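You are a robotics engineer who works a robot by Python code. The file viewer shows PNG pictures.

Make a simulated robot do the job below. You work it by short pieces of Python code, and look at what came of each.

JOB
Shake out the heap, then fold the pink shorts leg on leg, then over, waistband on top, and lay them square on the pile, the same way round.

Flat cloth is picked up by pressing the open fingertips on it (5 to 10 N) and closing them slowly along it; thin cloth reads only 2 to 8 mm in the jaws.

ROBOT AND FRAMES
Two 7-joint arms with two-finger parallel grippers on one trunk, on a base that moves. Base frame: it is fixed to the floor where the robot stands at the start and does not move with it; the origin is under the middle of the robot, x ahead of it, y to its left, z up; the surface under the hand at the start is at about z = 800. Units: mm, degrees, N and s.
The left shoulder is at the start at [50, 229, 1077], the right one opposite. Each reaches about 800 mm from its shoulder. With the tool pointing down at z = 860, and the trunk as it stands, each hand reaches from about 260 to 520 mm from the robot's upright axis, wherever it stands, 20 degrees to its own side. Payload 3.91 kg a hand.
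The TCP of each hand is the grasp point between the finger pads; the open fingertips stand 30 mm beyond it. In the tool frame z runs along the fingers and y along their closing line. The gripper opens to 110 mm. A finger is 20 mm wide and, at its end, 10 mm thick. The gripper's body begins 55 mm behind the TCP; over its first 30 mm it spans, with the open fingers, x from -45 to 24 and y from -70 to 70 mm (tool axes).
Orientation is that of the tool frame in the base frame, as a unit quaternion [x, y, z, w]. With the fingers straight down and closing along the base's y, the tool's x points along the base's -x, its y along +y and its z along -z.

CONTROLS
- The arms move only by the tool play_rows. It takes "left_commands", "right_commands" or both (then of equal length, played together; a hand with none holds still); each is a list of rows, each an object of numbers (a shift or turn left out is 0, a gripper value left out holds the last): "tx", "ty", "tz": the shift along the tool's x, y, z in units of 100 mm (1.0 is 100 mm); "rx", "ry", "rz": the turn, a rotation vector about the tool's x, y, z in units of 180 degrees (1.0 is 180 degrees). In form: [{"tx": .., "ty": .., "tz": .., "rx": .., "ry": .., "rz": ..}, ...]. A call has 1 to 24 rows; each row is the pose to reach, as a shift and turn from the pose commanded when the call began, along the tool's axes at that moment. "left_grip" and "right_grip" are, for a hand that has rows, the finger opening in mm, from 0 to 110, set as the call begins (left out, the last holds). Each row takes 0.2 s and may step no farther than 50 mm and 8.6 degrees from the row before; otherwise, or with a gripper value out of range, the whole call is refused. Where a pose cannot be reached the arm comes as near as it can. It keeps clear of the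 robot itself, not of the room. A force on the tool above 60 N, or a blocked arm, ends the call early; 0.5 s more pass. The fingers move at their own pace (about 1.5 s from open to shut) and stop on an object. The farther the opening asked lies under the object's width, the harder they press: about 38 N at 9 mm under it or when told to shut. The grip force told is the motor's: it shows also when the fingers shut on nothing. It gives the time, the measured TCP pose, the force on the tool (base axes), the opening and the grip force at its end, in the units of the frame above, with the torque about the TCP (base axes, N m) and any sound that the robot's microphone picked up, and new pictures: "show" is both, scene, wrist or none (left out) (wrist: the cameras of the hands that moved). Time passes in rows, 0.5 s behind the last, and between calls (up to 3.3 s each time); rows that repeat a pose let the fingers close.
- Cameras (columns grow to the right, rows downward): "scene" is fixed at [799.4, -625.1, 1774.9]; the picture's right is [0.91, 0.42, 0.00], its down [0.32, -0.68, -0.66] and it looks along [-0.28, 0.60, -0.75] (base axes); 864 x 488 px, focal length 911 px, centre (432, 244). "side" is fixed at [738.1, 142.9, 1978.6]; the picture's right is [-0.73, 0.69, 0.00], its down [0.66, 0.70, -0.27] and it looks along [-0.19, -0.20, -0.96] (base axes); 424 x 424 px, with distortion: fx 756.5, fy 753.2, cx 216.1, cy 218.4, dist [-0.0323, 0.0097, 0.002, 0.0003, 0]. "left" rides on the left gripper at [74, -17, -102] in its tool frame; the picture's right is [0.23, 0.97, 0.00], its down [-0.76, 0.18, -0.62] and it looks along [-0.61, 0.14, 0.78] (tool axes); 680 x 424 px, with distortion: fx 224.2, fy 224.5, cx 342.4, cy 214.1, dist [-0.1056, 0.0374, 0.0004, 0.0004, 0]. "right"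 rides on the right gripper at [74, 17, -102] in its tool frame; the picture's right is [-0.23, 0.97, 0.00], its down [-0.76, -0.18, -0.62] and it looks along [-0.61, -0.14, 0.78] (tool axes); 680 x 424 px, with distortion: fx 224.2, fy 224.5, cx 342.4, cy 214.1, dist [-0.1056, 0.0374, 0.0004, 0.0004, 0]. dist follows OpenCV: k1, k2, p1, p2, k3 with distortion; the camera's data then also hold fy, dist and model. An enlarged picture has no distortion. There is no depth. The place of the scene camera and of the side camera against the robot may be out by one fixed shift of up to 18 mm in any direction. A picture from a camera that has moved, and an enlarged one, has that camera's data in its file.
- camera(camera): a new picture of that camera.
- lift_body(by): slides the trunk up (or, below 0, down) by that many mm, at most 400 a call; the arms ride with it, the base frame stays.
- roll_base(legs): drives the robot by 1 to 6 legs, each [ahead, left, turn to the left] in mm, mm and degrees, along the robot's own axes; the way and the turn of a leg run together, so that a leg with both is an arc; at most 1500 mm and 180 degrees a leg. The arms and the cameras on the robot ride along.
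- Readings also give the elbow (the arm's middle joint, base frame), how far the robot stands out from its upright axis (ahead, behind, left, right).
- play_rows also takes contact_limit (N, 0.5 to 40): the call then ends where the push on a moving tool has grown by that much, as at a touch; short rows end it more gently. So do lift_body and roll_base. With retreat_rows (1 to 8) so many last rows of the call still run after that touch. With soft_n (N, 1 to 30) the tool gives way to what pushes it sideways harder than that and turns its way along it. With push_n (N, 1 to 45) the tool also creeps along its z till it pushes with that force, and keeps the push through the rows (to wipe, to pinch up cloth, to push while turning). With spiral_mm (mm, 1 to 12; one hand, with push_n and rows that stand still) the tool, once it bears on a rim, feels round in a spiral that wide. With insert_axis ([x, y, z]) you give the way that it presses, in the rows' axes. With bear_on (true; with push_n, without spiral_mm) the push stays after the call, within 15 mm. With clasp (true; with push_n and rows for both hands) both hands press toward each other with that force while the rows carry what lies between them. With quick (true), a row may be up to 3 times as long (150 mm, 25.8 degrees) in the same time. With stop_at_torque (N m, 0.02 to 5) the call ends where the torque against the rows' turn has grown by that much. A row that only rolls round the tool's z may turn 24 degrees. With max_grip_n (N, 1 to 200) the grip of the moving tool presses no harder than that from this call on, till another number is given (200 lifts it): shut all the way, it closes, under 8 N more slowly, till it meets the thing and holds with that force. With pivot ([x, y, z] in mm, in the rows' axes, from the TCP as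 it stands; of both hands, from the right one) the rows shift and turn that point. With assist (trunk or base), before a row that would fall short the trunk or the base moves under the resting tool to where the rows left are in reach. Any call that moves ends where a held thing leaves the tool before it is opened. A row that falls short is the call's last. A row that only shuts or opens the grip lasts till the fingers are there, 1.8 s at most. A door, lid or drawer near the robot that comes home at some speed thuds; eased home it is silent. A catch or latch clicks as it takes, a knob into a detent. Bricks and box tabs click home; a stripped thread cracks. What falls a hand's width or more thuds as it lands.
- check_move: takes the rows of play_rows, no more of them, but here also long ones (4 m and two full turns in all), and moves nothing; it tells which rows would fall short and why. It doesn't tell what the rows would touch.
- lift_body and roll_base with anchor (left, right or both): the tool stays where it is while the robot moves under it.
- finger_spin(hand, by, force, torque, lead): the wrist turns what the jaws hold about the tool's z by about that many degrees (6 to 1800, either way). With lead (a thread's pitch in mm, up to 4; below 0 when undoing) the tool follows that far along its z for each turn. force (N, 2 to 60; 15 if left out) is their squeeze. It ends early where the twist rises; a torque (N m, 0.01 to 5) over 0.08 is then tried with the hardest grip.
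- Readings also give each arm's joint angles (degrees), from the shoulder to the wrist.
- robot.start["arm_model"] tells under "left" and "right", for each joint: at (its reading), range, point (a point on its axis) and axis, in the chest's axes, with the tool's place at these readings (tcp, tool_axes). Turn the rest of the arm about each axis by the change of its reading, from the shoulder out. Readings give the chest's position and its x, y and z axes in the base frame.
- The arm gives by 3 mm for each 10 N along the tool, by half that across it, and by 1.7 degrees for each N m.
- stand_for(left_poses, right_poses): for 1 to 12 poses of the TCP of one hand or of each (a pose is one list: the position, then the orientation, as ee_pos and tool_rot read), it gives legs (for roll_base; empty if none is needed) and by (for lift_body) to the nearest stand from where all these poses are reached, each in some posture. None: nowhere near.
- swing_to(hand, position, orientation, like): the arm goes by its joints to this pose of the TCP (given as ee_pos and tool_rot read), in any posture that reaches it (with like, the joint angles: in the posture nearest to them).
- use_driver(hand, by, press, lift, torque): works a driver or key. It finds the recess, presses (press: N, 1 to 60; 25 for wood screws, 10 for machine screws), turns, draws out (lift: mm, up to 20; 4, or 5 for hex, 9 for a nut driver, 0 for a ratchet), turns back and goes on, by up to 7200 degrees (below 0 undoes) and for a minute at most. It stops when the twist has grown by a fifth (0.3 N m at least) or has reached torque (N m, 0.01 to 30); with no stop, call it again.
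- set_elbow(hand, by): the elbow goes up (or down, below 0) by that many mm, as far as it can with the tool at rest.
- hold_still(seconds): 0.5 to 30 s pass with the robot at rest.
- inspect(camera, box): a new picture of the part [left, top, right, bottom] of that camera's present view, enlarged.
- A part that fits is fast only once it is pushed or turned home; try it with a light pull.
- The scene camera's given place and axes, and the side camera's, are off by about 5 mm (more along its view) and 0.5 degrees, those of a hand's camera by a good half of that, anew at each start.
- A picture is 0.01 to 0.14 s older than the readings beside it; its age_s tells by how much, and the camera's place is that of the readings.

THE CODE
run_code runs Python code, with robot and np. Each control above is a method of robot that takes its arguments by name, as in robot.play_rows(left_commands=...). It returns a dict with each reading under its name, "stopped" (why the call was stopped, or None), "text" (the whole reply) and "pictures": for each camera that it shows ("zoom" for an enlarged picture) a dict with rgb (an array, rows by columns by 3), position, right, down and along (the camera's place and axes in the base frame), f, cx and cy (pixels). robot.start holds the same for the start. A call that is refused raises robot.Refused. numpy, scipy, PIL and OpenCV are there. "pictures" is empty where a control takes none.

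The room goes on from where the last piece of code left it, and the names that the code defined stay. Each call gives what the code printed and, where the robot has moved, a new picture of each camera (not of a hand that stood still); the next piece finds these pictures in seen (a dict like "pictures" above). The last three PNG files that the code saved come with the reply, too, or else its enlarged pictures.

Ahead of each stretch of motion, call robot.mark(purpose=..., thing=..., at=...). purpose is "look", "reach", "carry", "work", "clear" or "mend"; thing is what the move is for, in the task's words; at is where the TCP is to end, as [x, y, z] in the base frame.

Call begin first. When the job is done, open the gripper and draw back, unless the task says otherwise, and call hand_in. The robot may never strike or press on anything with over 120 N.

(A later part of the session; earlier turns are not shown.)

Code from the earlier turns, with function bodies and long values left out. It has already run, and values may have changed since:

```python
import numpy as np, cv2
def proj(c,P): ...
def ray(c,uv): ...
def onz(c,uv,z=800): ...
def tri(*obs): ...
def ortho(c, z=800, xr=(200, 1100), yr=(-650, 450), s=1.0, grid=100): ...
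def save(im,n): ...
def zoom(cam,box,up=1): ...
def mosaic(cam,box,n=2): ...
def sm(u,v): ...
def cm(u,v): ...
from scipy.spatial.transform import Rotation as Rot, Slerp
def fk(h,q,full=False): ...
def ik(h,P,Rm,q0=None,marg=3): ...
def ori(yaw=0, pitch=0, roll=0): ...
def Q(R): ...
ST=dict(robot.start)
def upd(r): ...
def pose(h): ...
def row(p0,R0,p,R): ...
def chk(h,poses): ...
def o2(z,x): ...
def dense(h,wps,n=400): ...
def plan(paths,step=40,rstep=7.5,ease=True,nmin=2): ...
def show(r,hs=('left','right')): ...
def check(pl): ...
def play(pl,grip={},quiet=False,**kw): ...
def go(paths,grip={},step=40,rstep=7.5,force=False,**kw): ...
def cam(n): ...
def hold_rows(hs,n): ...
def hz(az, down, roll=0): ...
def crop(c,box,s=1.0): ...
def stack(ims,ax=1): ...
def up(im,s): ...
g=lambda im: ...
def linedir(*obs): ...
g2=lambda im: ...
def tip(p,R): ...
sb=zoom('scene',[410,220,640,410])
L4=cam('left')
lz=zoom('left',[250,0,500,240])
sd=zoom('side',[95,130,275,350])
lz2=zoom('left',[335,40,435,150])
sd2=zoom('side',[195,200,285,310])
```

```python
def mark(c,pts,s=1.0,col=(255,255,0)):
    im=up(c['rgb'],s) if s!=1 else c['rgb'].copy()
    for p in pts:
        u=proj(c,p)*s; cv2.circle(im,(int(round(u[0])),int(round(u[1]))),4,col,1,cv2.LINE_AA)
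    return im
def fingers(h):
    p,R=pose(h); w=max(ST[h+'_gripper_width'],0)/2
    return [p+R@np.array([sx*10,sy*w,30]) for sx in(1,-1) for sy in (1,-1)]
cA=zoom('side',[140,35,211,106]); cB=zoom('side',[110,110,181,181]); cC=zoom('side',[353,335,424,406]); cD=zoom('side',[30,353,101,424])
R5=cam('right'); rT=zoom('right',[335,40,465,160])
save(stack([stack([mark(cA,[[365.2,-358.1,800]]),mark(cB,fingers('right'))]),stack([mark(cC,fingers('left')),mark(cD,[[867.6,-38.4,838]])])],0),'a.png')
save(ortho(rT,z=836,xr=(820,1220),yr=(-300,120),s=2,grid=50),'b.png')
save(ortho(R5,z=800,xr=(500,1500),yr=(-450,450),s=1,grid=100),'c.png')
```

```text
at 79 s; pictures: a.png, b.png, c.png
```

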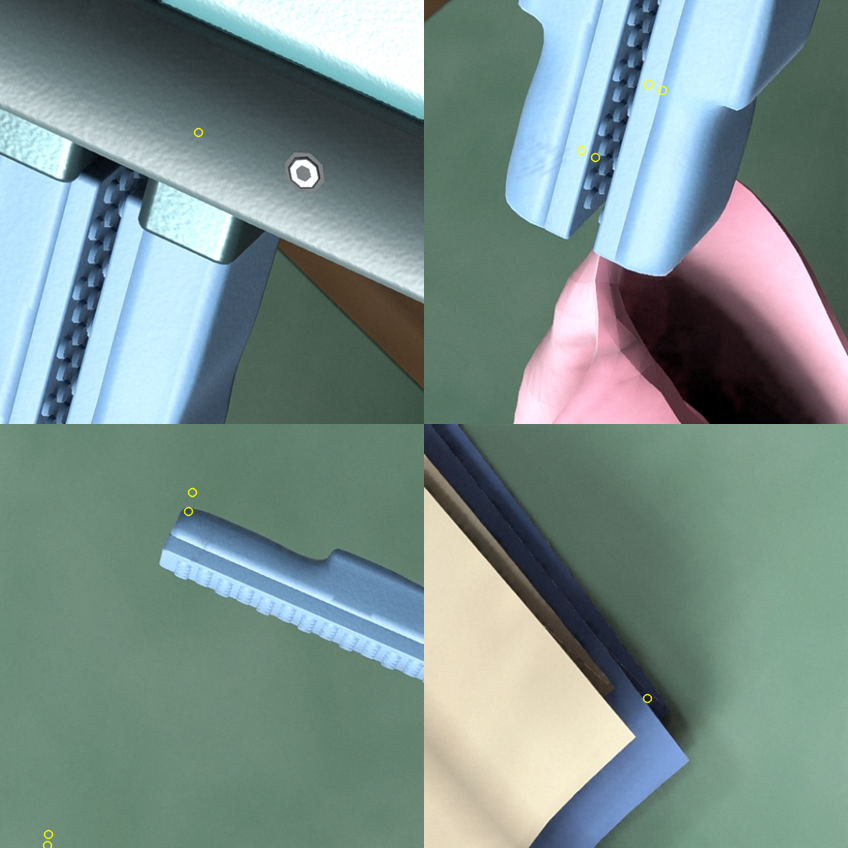

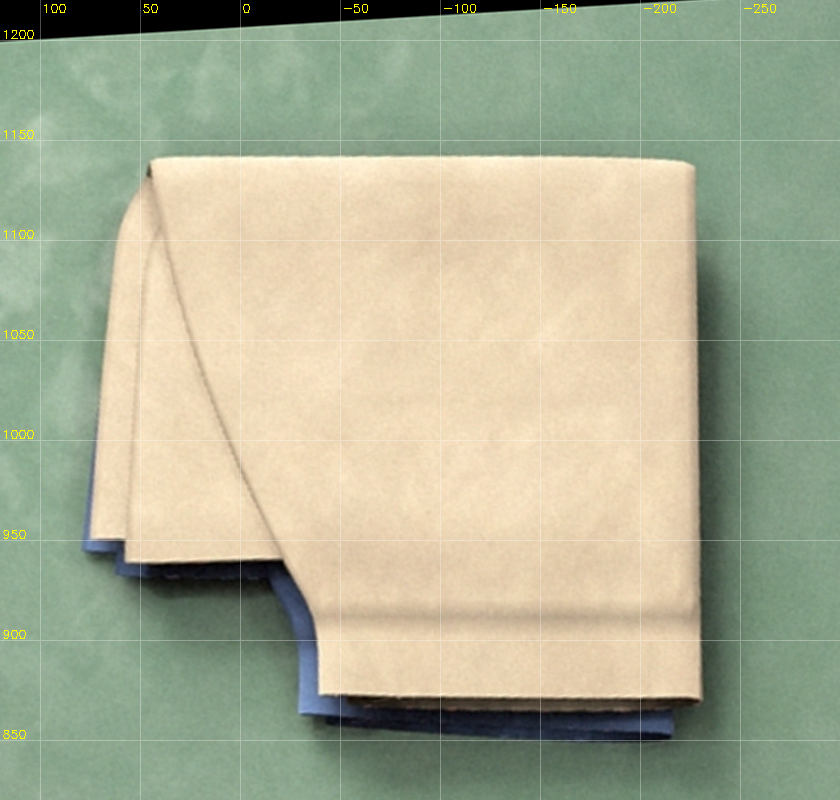

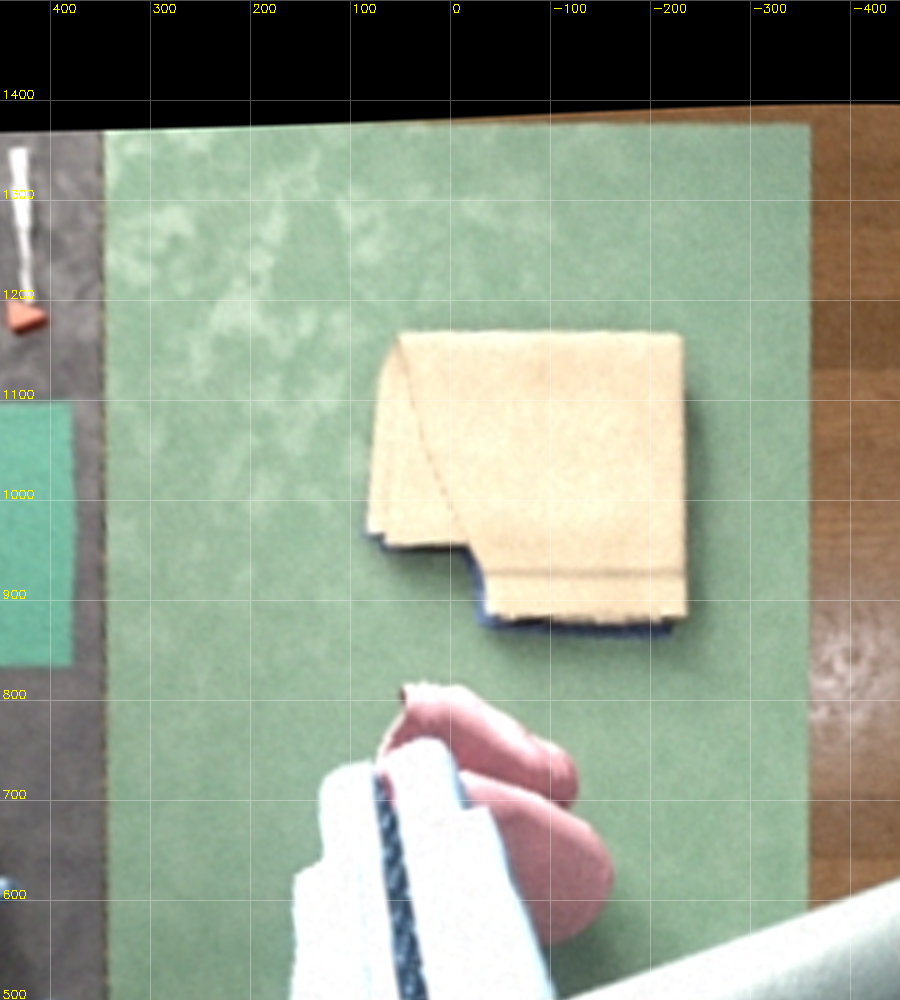

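```python
SIDEPOS=np.array([738.1,142.9,1978.6])+np.array([-8.8,-5.6,2.8])
def fix(c):
    if np.linalg.norm(np.asarray(c['position'])-[738.1,142.9,1978.6])<1: c=dict(c); c['position']=SIDEPOS.copy()
    return c
def zoom(cam,box): return fix(robot.inspect(camera=cam,box=[int(round(b)) for b in box])['pictures']['zoom'])
def cam(n): return fix(robot.camera(camera=n)['pictures'][n])
sd2=fix(sd2); sd=fix(sd)
A=lambda uv:np.array(uv)/1.5; B=lambda uv:(np.array(uv)-[1020,0])/1.5
for n,a,b in [('loop bottom',(420,445),(1345,568)),('loop left',(393,405),(1298,555)),('loop right',(470,415),(1392,510)),('left panel up',(465,235),(1265,410)),('right panel up',(525,320),(1345,425)),('fold tip',None,None)]:
    if a: print(n,tri((lz2,A(a)),(sd2,B(b))))
print('fold',tri((lz,A((362,416))),(sd,B((1345,610)))))
save(ortho(sd,z=1095,xr=(520,760),yr=(-120,120),s=3,grid=20),'a.png')
```

```text
loop bottom (array([ 599.5,   46.7, 1078.2]), [3.1, 3.1])
loop left (array([ 607.9,   39.1, 1082.1]), [0.4, 0.4])
loop right (array([ 587.9,   46.5, 1090. ]), [0.8, 0.8])
left panel up (array([ 602.3,   18.5, 1118.3]), [4.9, 4.9])
right panel up (array([ 585.6,   29.2, 1108.2]), [0.7, 0.7])
fold (array([674. ,  26.6, 970.8]), [5.9, 5.9])
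at 79 s; pictures: a.png
```

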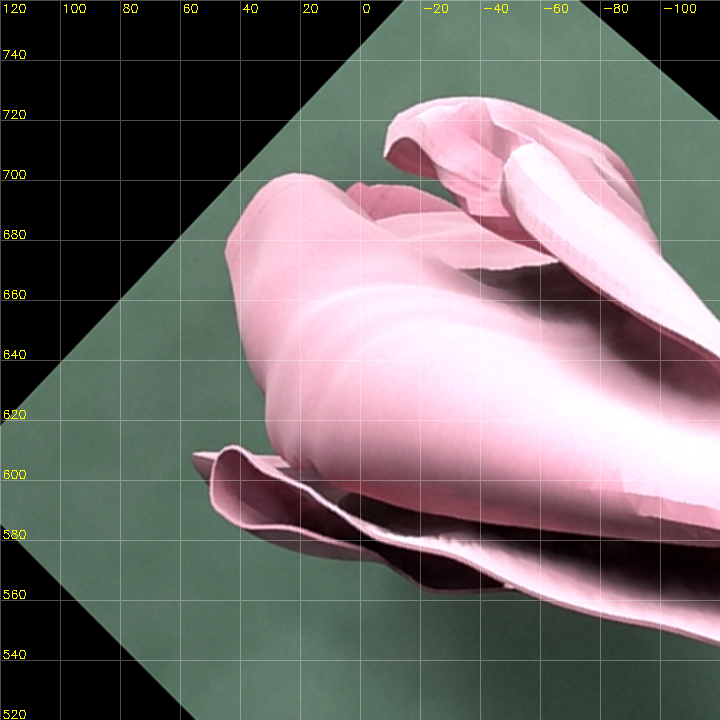

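```python
G=np.array([595,38,1097.]); Rg=hz(-88,25); f=Rg[:,2]
robot.mark(purpose='reach',thing='pink shorts, second waistband corner',at=[float(v) for v in G])
r=go({'left':[(G-f*50,Rg)]},grip={'left':50},step=30,rstep=6)
lz2=zoom('left',[285,100,405,220]); sd2=zoom('side',[205,220,305,330])
save(stack([up(g(lz2['rgb']),1.5),up(sd2['rgb'],1.5)]),'a.png')
```

```text
t 81.1 stopped None base [150.8, -0.9, -0.2] chest [149.7, 0.1, 1275.7]
  left [592.8, 83.4, 1117.8] z [ 0.03 -0.91 -0.42] x [ 0.01 -0.42  0.91] F [-4.0, -0.6, -2.9] w 50.4 g 0.0 q [55, 52, -59, 107, -60, 51, -56] elb [371.9, 463.0, 1165.9]
at 81 s; pictures: scene, left, side, a.png
```

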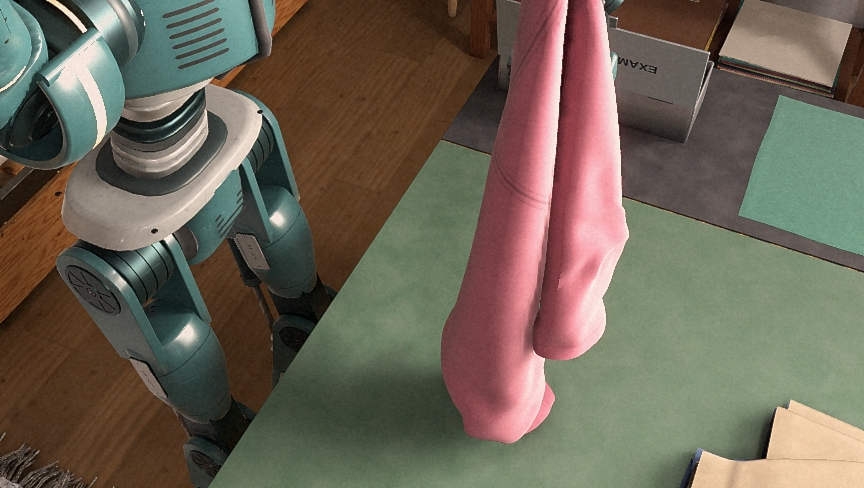

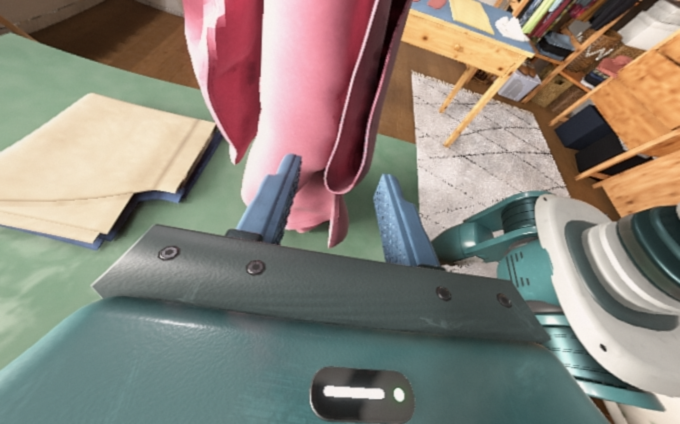

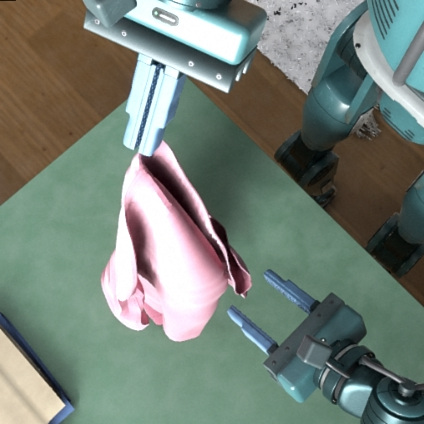

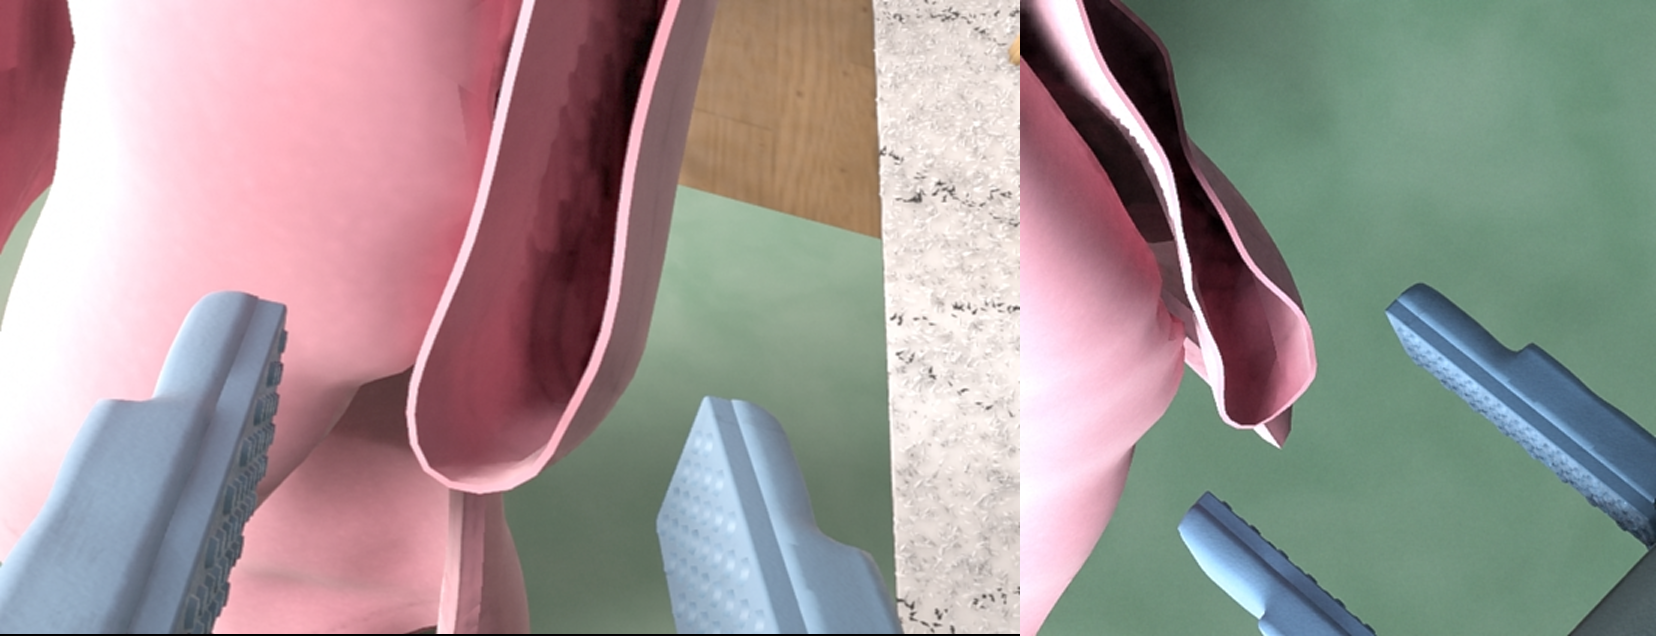

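```python
p0,R0=pose('left')
for a,b in [((490,492),(1270,420)),((412,420),(1228,420)),((600,350),(1280,295))]:
    P,e=tri((lz2,A(a)),(sd2,B(b))); print(P,e,(R0.T@(P-p0)).round())
r=go({'left':[(p0+R0@np.array([-2,3,44.]),R0)]},step=16)
lz3=zoom('left',[285,100,405,220])
p1,R1_=pose('left')
r=upd(robot.play_rows(left_commands=[dict(tz=0.01*i) for i in (1,2,3,4,4)],left_grip=0)); show(r,['left'])
lz4=zoom('left',[285,100,405,220]); sd2=zoom('side',[185,220,285,330])
save(stack([stack([g(lz3['rgb']),g(lz4['rgb'])],0),up(sd2['rgb'],1.5)]),'a.png')
```

```text
[ 591.8   43.  1068.5] [2.8, 2.8] [-28.   3.  57.]
[ 603.3   38.4 1077.8] [0.9, 0.9] [-17.  -9.  58.]
[ 578.3   28.2 1092.2] [0.0, 0.0] [-0. 16. 60.]
t 84.1 stopped None base [150.8, -0.9, -0.2] chest [149.8, -0.1, 1275.7]
  left [591.1, 44.0, 1097.4] z [ 0.03 -0.91 -0.42] x [ 0.01 -0.42  0.91] F [-4.1, -0.4, -2.8] w 50.4 g 0.0 q [54, 47, -63, 106, -66, 46, -53] elb [388.2, 442.9, 1151.9]
t 85.6 stopped None base [150.8, -0.9, -0.2] chest [149.8, 0.0, 1275.7]
  left [591.2, 40.3, 1096.0] z [ 0.03 -0.9  -0.43] x [ 0.01 -0.43  0.9 ] F [-4.0, -0.2, -2.8] w 3.2 g 16.2 q [55, 46, -63, 106, -67, 46, -52] elb [391.0, 440.0, 1151.8]
at 86 s; pictures: scene, left, side, a.png
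```

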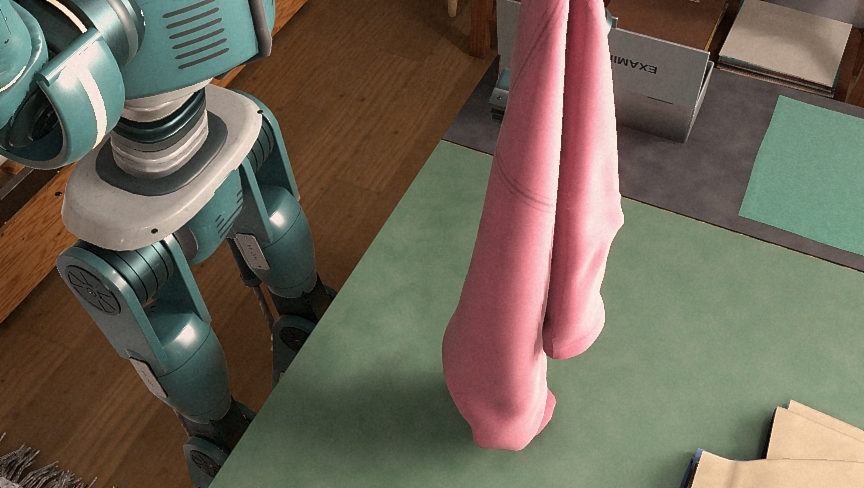

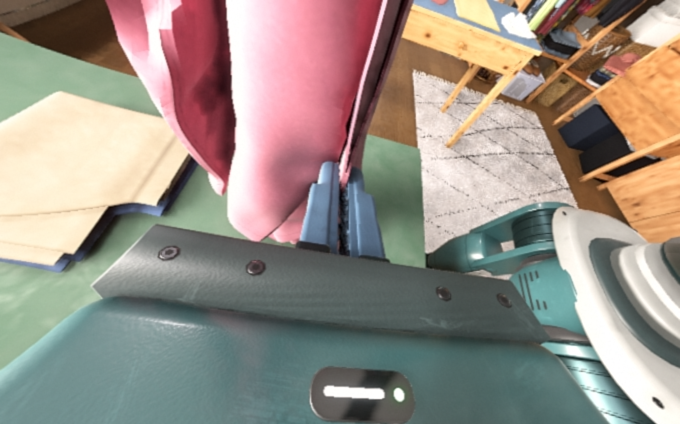

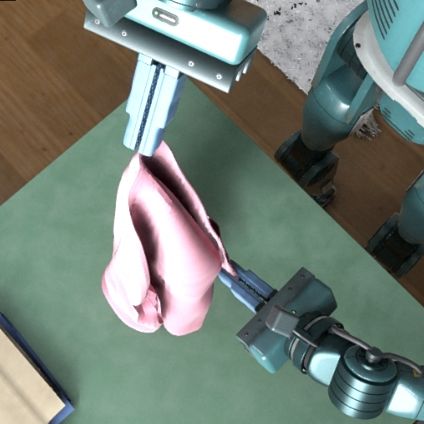

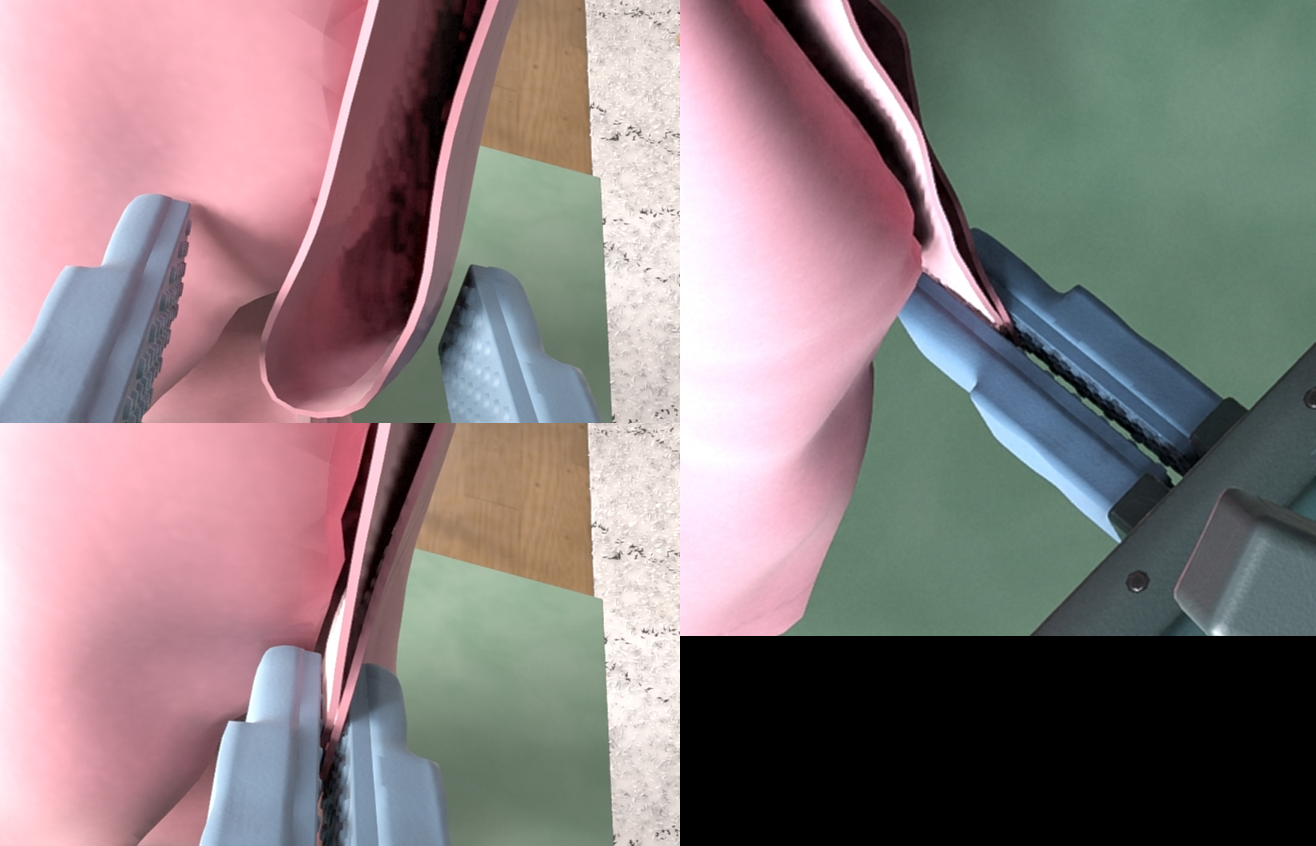

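```python
robot.mark(purpose='work',thing='pink shorts: spread by the waistband',at=[590,130,1420])
def fromtip(t,R): return (np.array(t,float)-30*R[:,2],R)
paths={'left':[fromtip([595,80,1200],hz(-80,40)),fromtip([600,120,1390],hz(-65,58))],
       'right':[fromtip([615,-140,1430],hz(22,54)),fromtip([600,-222,1390],hz(25,58))]}
pl=plan(paths,step=35); print([int(np.linalg.norm(tip(*a)-tip(*b))) for a,b in zip(pl['left'],pl['right'])]); c=check(pl); print(c)
if 'every row' in c: r=play(pl)
```

```text
[361, 344, 332, 323, 316, 312, 313, 318, 326, 336, 341]
every row is in reach
t 88.9 stopped None base [150.8, -0.9, -0.2] chest [149.7, -0.1, 1273.4]
  left [593.7, 135.0, 1414.8] z [ 0.23 -0.48 -0.85] x [ 0.36 -0.77  0.53] F [-1.4, -1.8, -2.9] w 3.2 g 16.4 q [112, 40, -62, 89, -67, 98, -3] elb [427.9, 413.9, 1375.0]
  right [584.6, -228.1, 1416.1] z [ 0.48  0.22 -0.85] x [0.77 0.36 0.53] F [-0.2, 2.0, -0.9] w 2.0 g 37.9 q [152, 53, -111, 100, -61, 83, 22] elb [301.9, -464.0, 1449.0]
at 89 s; pictures: scene, right, left, side
```

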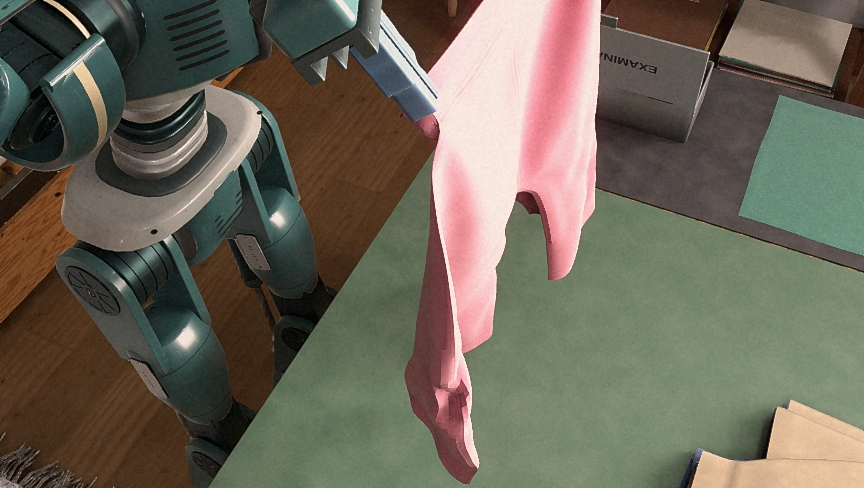

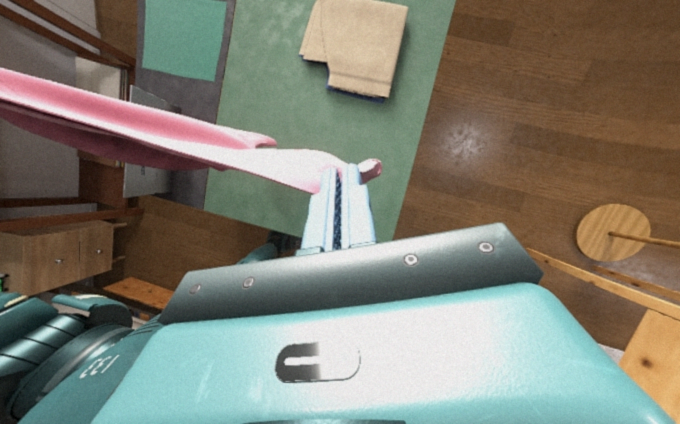

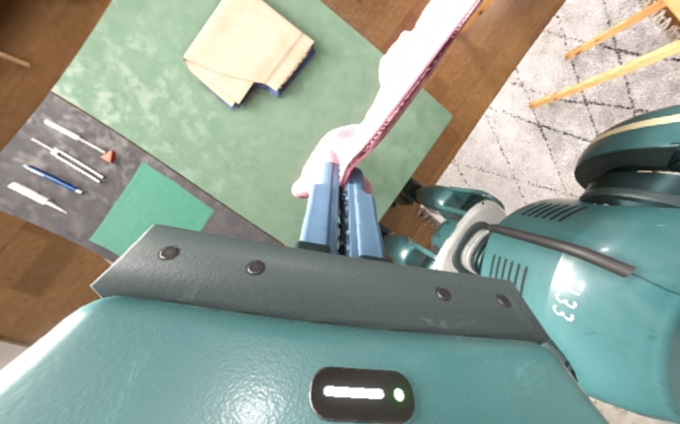

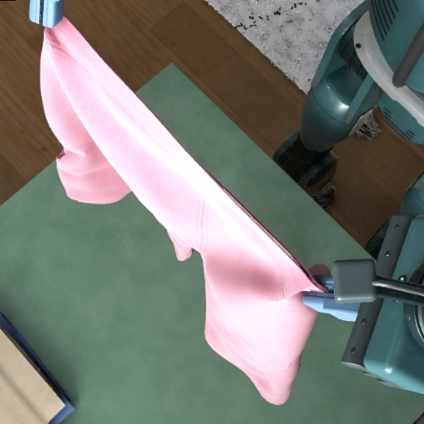

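```python
s1=zoom('scene',[385,330,535,488]); sd=zoom('side',[30,110,150,230]); s2=zoom('scene',[385,70,620,300])
save(stack([s1['rgb'],s2['rgb']],0),'a.png'); save(up(sd['rgb'],1.5),'b.png')
print(ST['left_gripper_width'],ST['left_grip_force'])
```

```text
3.2 16.4
at 93 s; pictures: a.png, b.png
```

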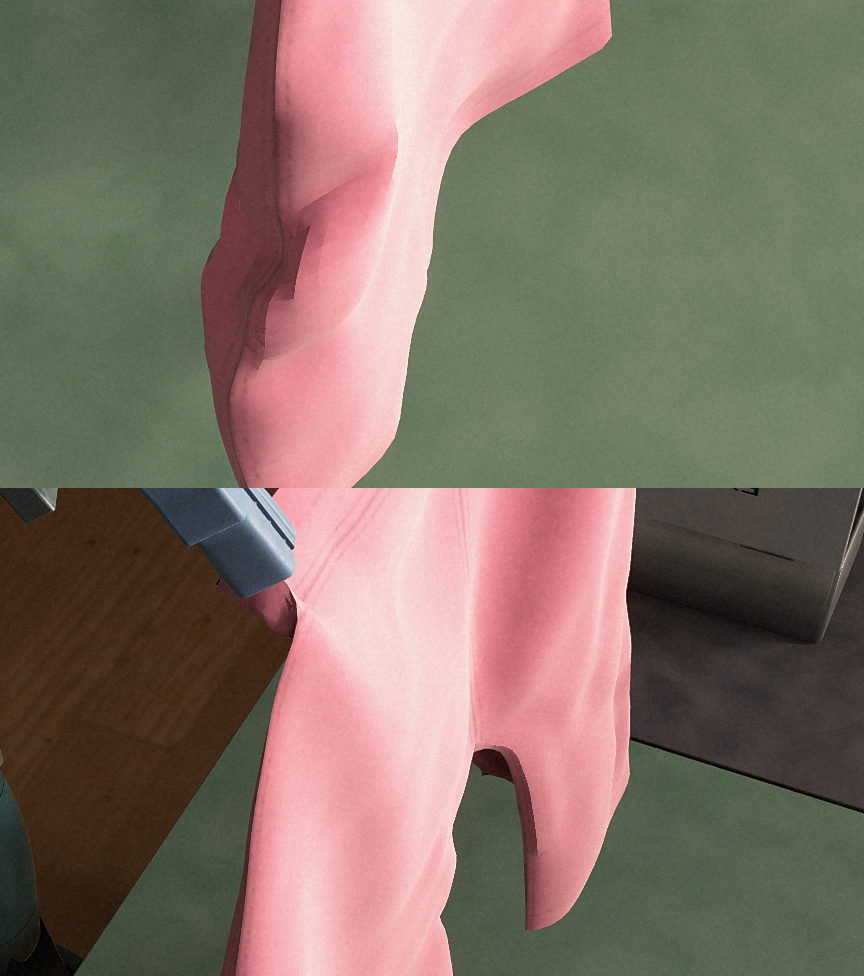

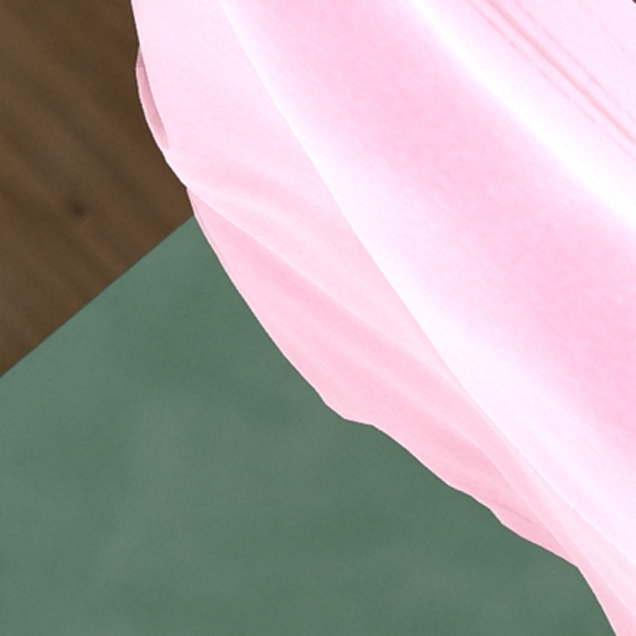

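```python
robot.mark(purpose='work',thing='pink shorts: shake out',at=[594,135,1415])
offs=[(35,0,55),(35,0,55),(-25,0,-50),(-25,0,-50)]*3+[(0,0,0),(0,0,0)]
pl={h:[(pose(h)[0]+np.array(o),pose(h)[1]) for o in offs] for h in('left','right')}
c=check(pl); print(c)
if 'every row' in c:
    r=upd(robot.play_rows(**hold_rows(['left'],1),left_grip=0)); show(r,['left'])
    r=play(pl,quick=True)
```

```text
every row is in reach
t 93.2 stopped None base [150.8, -0.9, -0.2] chest [149.8, -0.1, 1273.4]
  left [593.5, 135.0, 1414.4] z [ 0.22 -0.48 -0.85] x [ 0.36 -0.77  0.53] F [-1.6, -1.6, -2.8] w 3.2 g 16.3 q [112, 40, -62, 89, -67, 98, -3] elb [427.9, 413.9, 1375.0]
t 97.5 stopped None base [150.8, -0.9, -0.2] chest [149.4, 0.2, 1275.7]
  left [593.7, 135.2, 1414.9] z [ 0.22 -0.48 -0.85] x [ 0.36 -0.77  0.53] F [-1.4, -1.3, -2.8] w 3.2 g 16.0 q [111, 40, -61, 89, -68, 99, -3] elb [428.9, 413.1, 1374.0]
  right [584.6, -228.0, 1415.8] z [ 0.49  0.22 -0.85] x [0.77 0.35 0.53] F [-0.4, 1.4, -0.9] w 2.0 g 37.7 q [149, 54, -108, 100, -63, 84, 23] elb [308.0, -466.8, 1443.9]
at 98 s; pictures: scene, side
```

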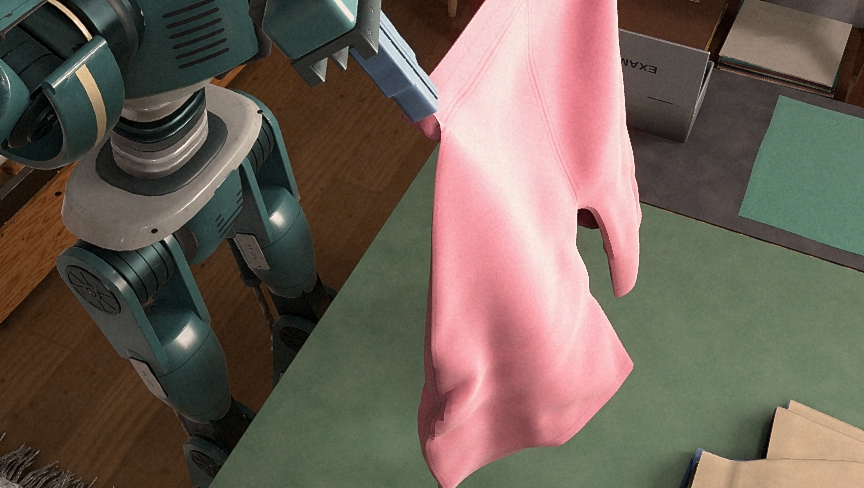

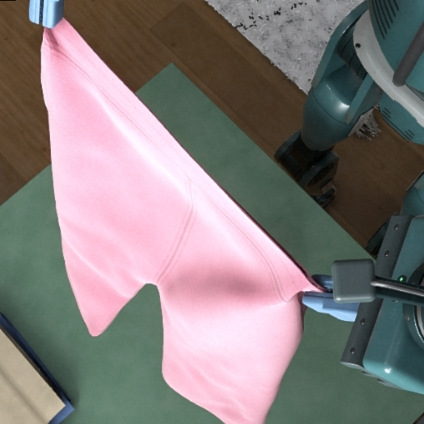

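```python
SC=cam('scene'); SD=cam('side'); 
s1=zoom('scene',[390,150,650,488]); sd=zoom('side',[20,120,320,424])
save(stack([s1['rgb'],up(sd['rgb'],1.15)]),'a.png')
for uv in [(245,180),(225,205),(258,130)]:
    o,d=ray(SC,uv); print(uv,[ (o+d*(y-o[1])/d[1]).round() for y in (-50,0,50)])
print([onz(SD,(354,60),z).round() for z in (980,1030)])
```

```text
(245, 180) [array([ 300.,  -50., 1046.]), array([257.,   0., 983.]), array([214.,  50., 920.])]
(225, 205) [array([262., -50., 988.]), array([215.,   0., 920.]), array([168.,  50., 852.])]
(258, 130) [array([ 332.,  -50., 1134.]), array([ 292.,    0., 1078.]), array([ 251.,   50., 1022.])]
[array([ 223., -103.,  980.]), array([ 249.,  -91., 1030.])]
at 101 s; pictures: a.png
```

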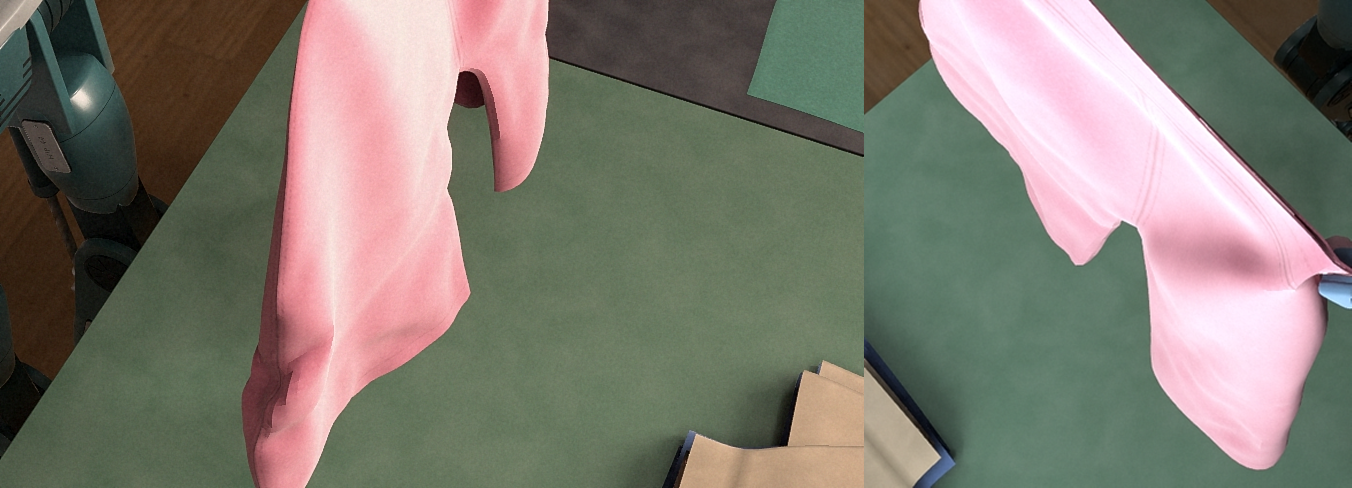

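```python
Bs=lambda uv:(np.array(uv)-[864,0])/1.15
print('right inner hem',tri((s1,(470,293)),(sd,Bs((1080,265)))))
print('crotch',tri((s1,(462,72)),(sd,Bs((1130,222)))))
def iktest(h,p,R,base=(150,0,0),cz=1077,q0=None):
    Rb=Rot.from_euler('z',base[2],degrees=True).as_matrix()
    q,e=ik(h,Rb.T@(np.array(p)-[base[0],base[1],cz]),Rb.T@R,ST[h+'_joint angles'] if q0 is None else q0)
    P,_,pts=fk(h,q,True); return q.round().astype(int).tolist(),round(e,1),'elb',(Rb@pts[3]+[base[0],base[1],cz]).round().tolist()
for nm,b,cz,x,z,Rl,Rr in [('start',0,1277,320,1200,hz(-70,60),hz(35,60)),('mid',0,1277,560,1100,hz(-70,60),hz(30,58)),('end',165,1077,830,806,hz(-78,62),hz(25,65)),('end',165,1020,830,806,hz(-78,62),hz(25,65))]:
    print(nm,iktest('left',*fromtip([x,95,z],Rl),(b,0,0),cz),iktest('right',*fromtip([x,-248,z],Rr),(b,0,0),cz))
```

```text
right inner hem (array([668.6, -62.1, 948.8]), [7.5, 7.5])
crotch (array([ 632.1,  -24.1, 1137. ]), [5.6, 5.6])
start ([94, 57, -66, 137, -75, 78, 13], np.float64(0.0), 'elb', [233.0, 480.0, 1297.0]) ([134, 89, -102, 141, -73, 81, 20], np.float64(9.9), 'elb', [70.0, -539.0, 1290.0])
mid ([82, 37, -75, 86, -85, 72, -24], np.float64(0.0), 'elb', [306.0, 402.0, 1245.0]) ([116, 57, -122, 102, -85, 46, 13], np.float64(0.0), 'elb', [221.0, -479.0, 1348.0])
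end ([79, 11, -75, 30, -81, 74, -64], np.float64(0.0), 'elb', [518.0, 270.0, 1023.0]) ([96, 35, -118, 64, -74, 46, 0], np.float64(0.0), 'elb', [479.0, -391.0, 1097.0])
end ([84, 13, -75, 34, -81, 78, -60], np.float64(0.0), 'elb', [520.0, 280.0, 992.0]) ([102, 36, -117, 66, -73, 52, 1], np.float64(0.0), 'elb', [473.0, -396.0, 1067.0])
at 101 s; pictures: none, as the robot has not moved
```

```python
robot.mark(purpose='carry',thing='pink shorts: lay out flat, waistband away from the robot',at=[826,107,833])
r=upd(robot.roll_base(legs=[[-170,-28,0]])); show(r)
tl,tr=tip(*pose('left')),tip(*pose('right')); print(tl,tr)
Rl,Rr=hz(-70,60),hz(30,60)
paths={'left':[fromtip([340,95,1350],Rl),fromtip([312,95,1210],Rl)],'right':[fromtip([340,-248,1350],Rr),fromtip([312,-248,1210],Rr)]}
pl=plan(paths,step=22); c=check(pl); print(c)
```

```text
t 103.6 stopped None base [-19.2, -28.5, -0.0] chest [-18.5, -27.5, 1275.9]
  left [426.7, 106.4, 1414.0] z [ 0.22 -0.48 -0.85] x [ 0.36 -0.77  0.53] F [-1.3, -1.3, -2.8] w 3.2 g 16.7 q [111, 40, -61, 89, -68, 99, -3] elb [260.9, 384.9, 1374.1]
  right [416.1, -256.7, 1415.5] z [ 0.48  0.22 -0.85] x [0.77 0.35 0.53] F [-0.1, 1.4, -0.8] w 2.0 g 38.3 q [149, 54, -108, 100, -63, 84, 23] elb [137.9, -495.0, 1443.9]
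[ 433.40263102   91.92918903 1388.58995538] [ 430.63273213 -250.04708415 1390.11223902]
every row is in reach
at 104 s; pictures: scene, right, left, side
```

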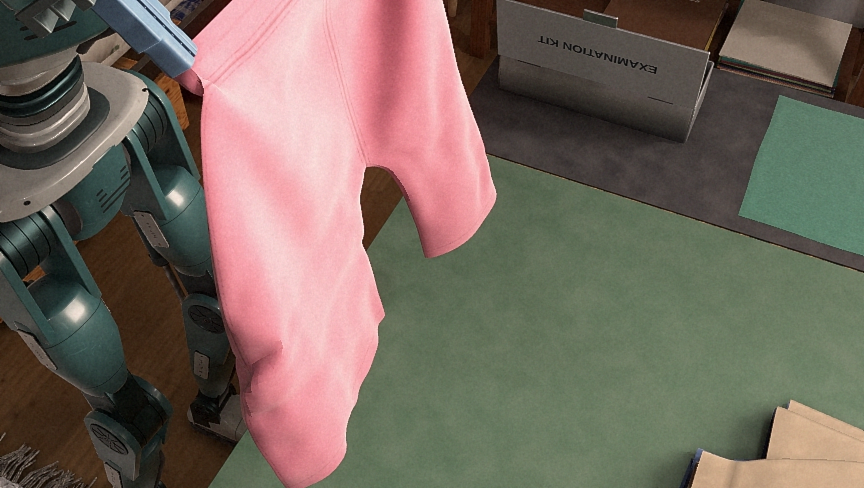

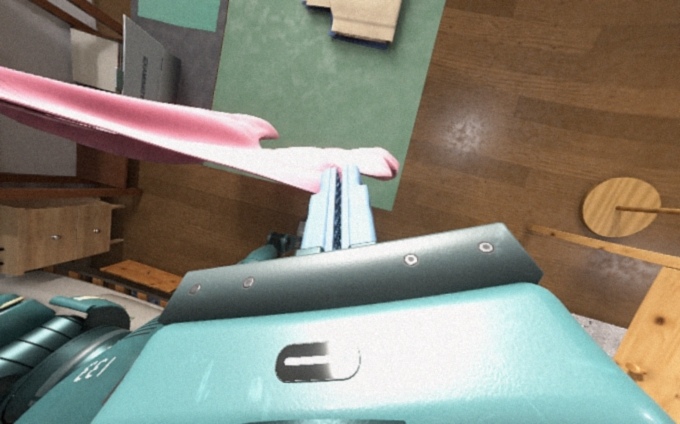

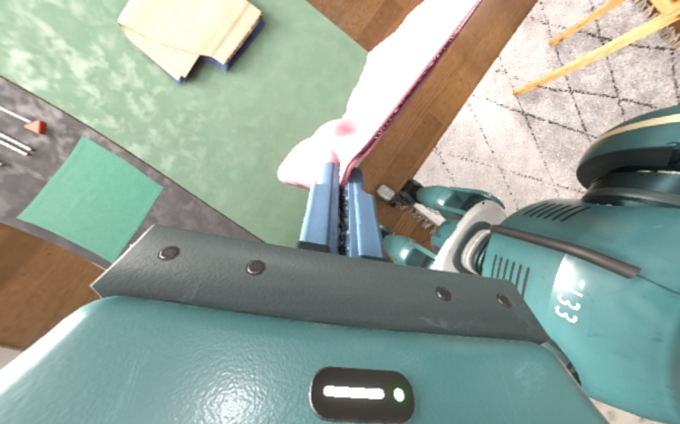

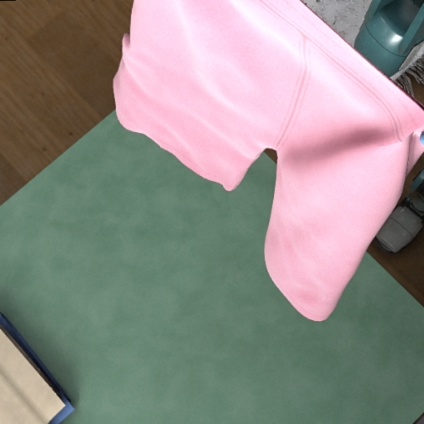

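```python
paths={'left':[fromtip([325,94,1370],Rl),fromtip([305,95,1300],Rl),fromtip([305,95,1205],Rl)],'right':[fromtip([325,-249,1370],Rr),fromtip([305,-248,1300],Rr),fromtip([305,-248,1205],Rr)]}
pl=plan(paths,step=19); c=check(pl); print(c,len(pl['left']))
if 'every row' in c: r=play(pl)
```

```text
right hand would fall short: row 16 (row 16: joint 4 at its end (1 is at the shoulder); short by 10.0 mm and 0.0 degrees; the last pose is in reach with the trunk moved by -50.0 mm; with assist the robot looks for a place from which the rows are in reach) 16
at 107 s; pictures: scene, side
```

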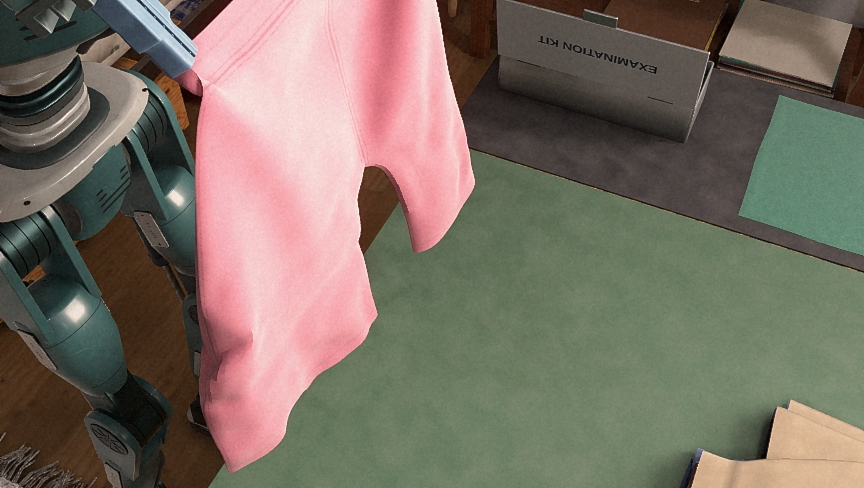

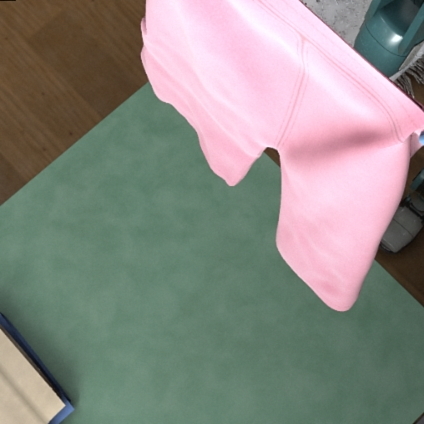

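```python
paths={'left':[fromtip([305,95,1375],Rl)],'right':[fromtip([305,-248,1375],Rr)]}
pl=plan(paths,step=16); c=check(pl); print(c,len(pl['left']))
if 'every row' in c:
    r=play(pl)
    r=upd(robot.lift_body(by=-170)); show(r)
```

```text
every row is in reach 9
t 113.3 stopped None base [-19.5, -28.5, -0.0] chest [-19.3, -27.7, 1275.3]
  left [298.7, 108.9, 1401.3] z [ 0.18 -0.47 -0.87] x [ 0.29 -0.81  0.5 ] F [-1.2, -1.9, -3.0] w 3.2 g 16.7 q [113, 48, -54, 112, -55, 99, 11] elb [227.9, 422.0, 1370.1]
  right [290.6, -255.5, 1401.1] z [ 0.44  0.25 -0.86] x [0.75 0.43 0.5 ] F [0.3, 1.9, -0.5] w 2.0 g 38.1 q [152, 66, -94, 119, -55, 95, 32] elb [99.0, -531.0, 1403.0]
t 116.0 stopped None base [-19.5, -28.5, -0.0] chest [-19.5, -27.7, 1106.6]
  left [298.9, 108.6, 1231.5] z [ 0.17 -0.47 -0.87] x [ 0.3  -0.82  0.5 ] F [-1.1, -2.2, -2.7] w 3.2 g 15.4 q [113, 49, -55, 112, -55, 99, 11] elb [226.0, 423.1, 1202.1]
  right [290.7, -256.0, 1231.9] z [ 0.44  0.25 -0.87] x [0.75 0.43 0.5 ] F [-0.1, 1.9, -0.6] w 2.0 g 37.7 q [152, 66, -94, 119, -55, 95, 32] elb [99.1, -531.9, 1234.0]
at 116 s; pictures: scene, right, left, side
```

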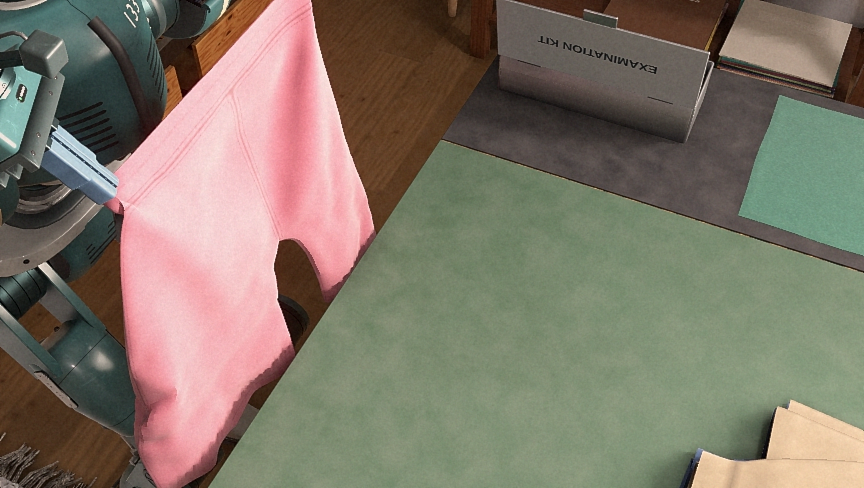

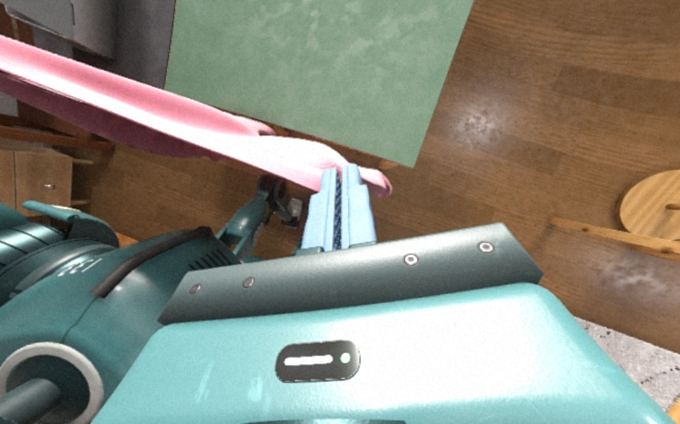

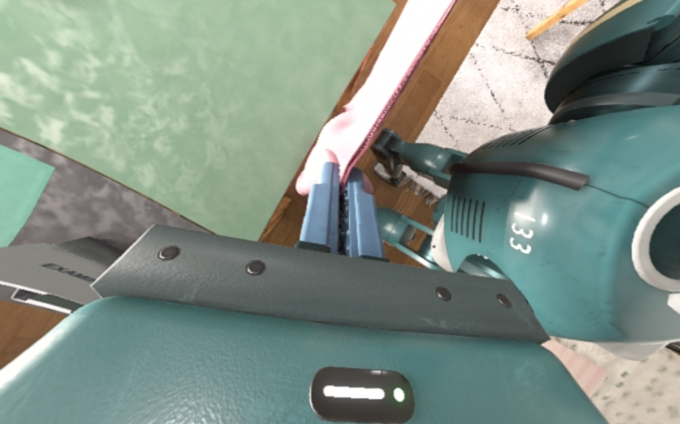

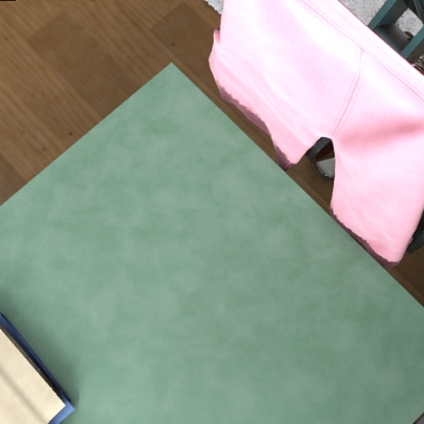

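```python
paths={'left':[fromtip([320,95,1130],Rl),fromtip([365,95,1075],Rl)],'right':[fromtip([320,-248,1130],Rr),fromtip([365,-248,1075],Rr)]}
pl=plan(paths,step=22); c=check(pl); print(c,len(pl['left']))
if 'every row' in c:
    r=play(pl)
    r=upd(robot.roll_base(legs=[[182,0,0]])); show(r)
```

```text
every row is in reach 8
t 121.7 stopped None base [-19.5, -28.5, -0.0] chest [-19.2, -27.6, 1107.0]
  left [360.0, 109.2, 1100.2] z [ 0.16 -0.47 -0.86] x [ 0.29 -0.81  0.5 ] F [-1.4, -1.7, -2.9] w 3.2 g 16.6 q [94, 56, -62, 121, -70, 85, 0] elb [221.0, 446.0, 1131.1]
  right [352.7, -254.5, 1100.3] z [ 0.43  0.25 -0.87] x [0.75 0.44 0.5 ] F [0.0, 1.5, -0.6] w 2.0 g 38.2 q [137, 72, -105, 131, -74, 77, 30] elb [111.1, -546.1, 1187.1]
t 123.5 stopped None base [157.9, -28.2, -0.1] chest [160.5, -28.0, 1107.2]
  left [539.4, 109.0, 1099.8] z [ 0.17 -0.47 -0.86] x [ 0.3  -0.81  0.5 ] F [-1.7, -1.8, -2.6] w 3.2 g 16.2 q [94, 56, -62, 121, -70, 85, 0] elb [400.0, 446.1, 1131.0]
  right [532.2, -254.4, 1099.9] z [ 0.43  0.25 -0.87] x [0.75 0.44 0.5 ] F [0.0, 1.7, -0.1] w 2.0 g 38.0 q [137, 72, -105, 131, -74, 77, 30] elb [291.0, -545.9, 1187.0]
at 124 s; pictures: scene, right, left, side
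```

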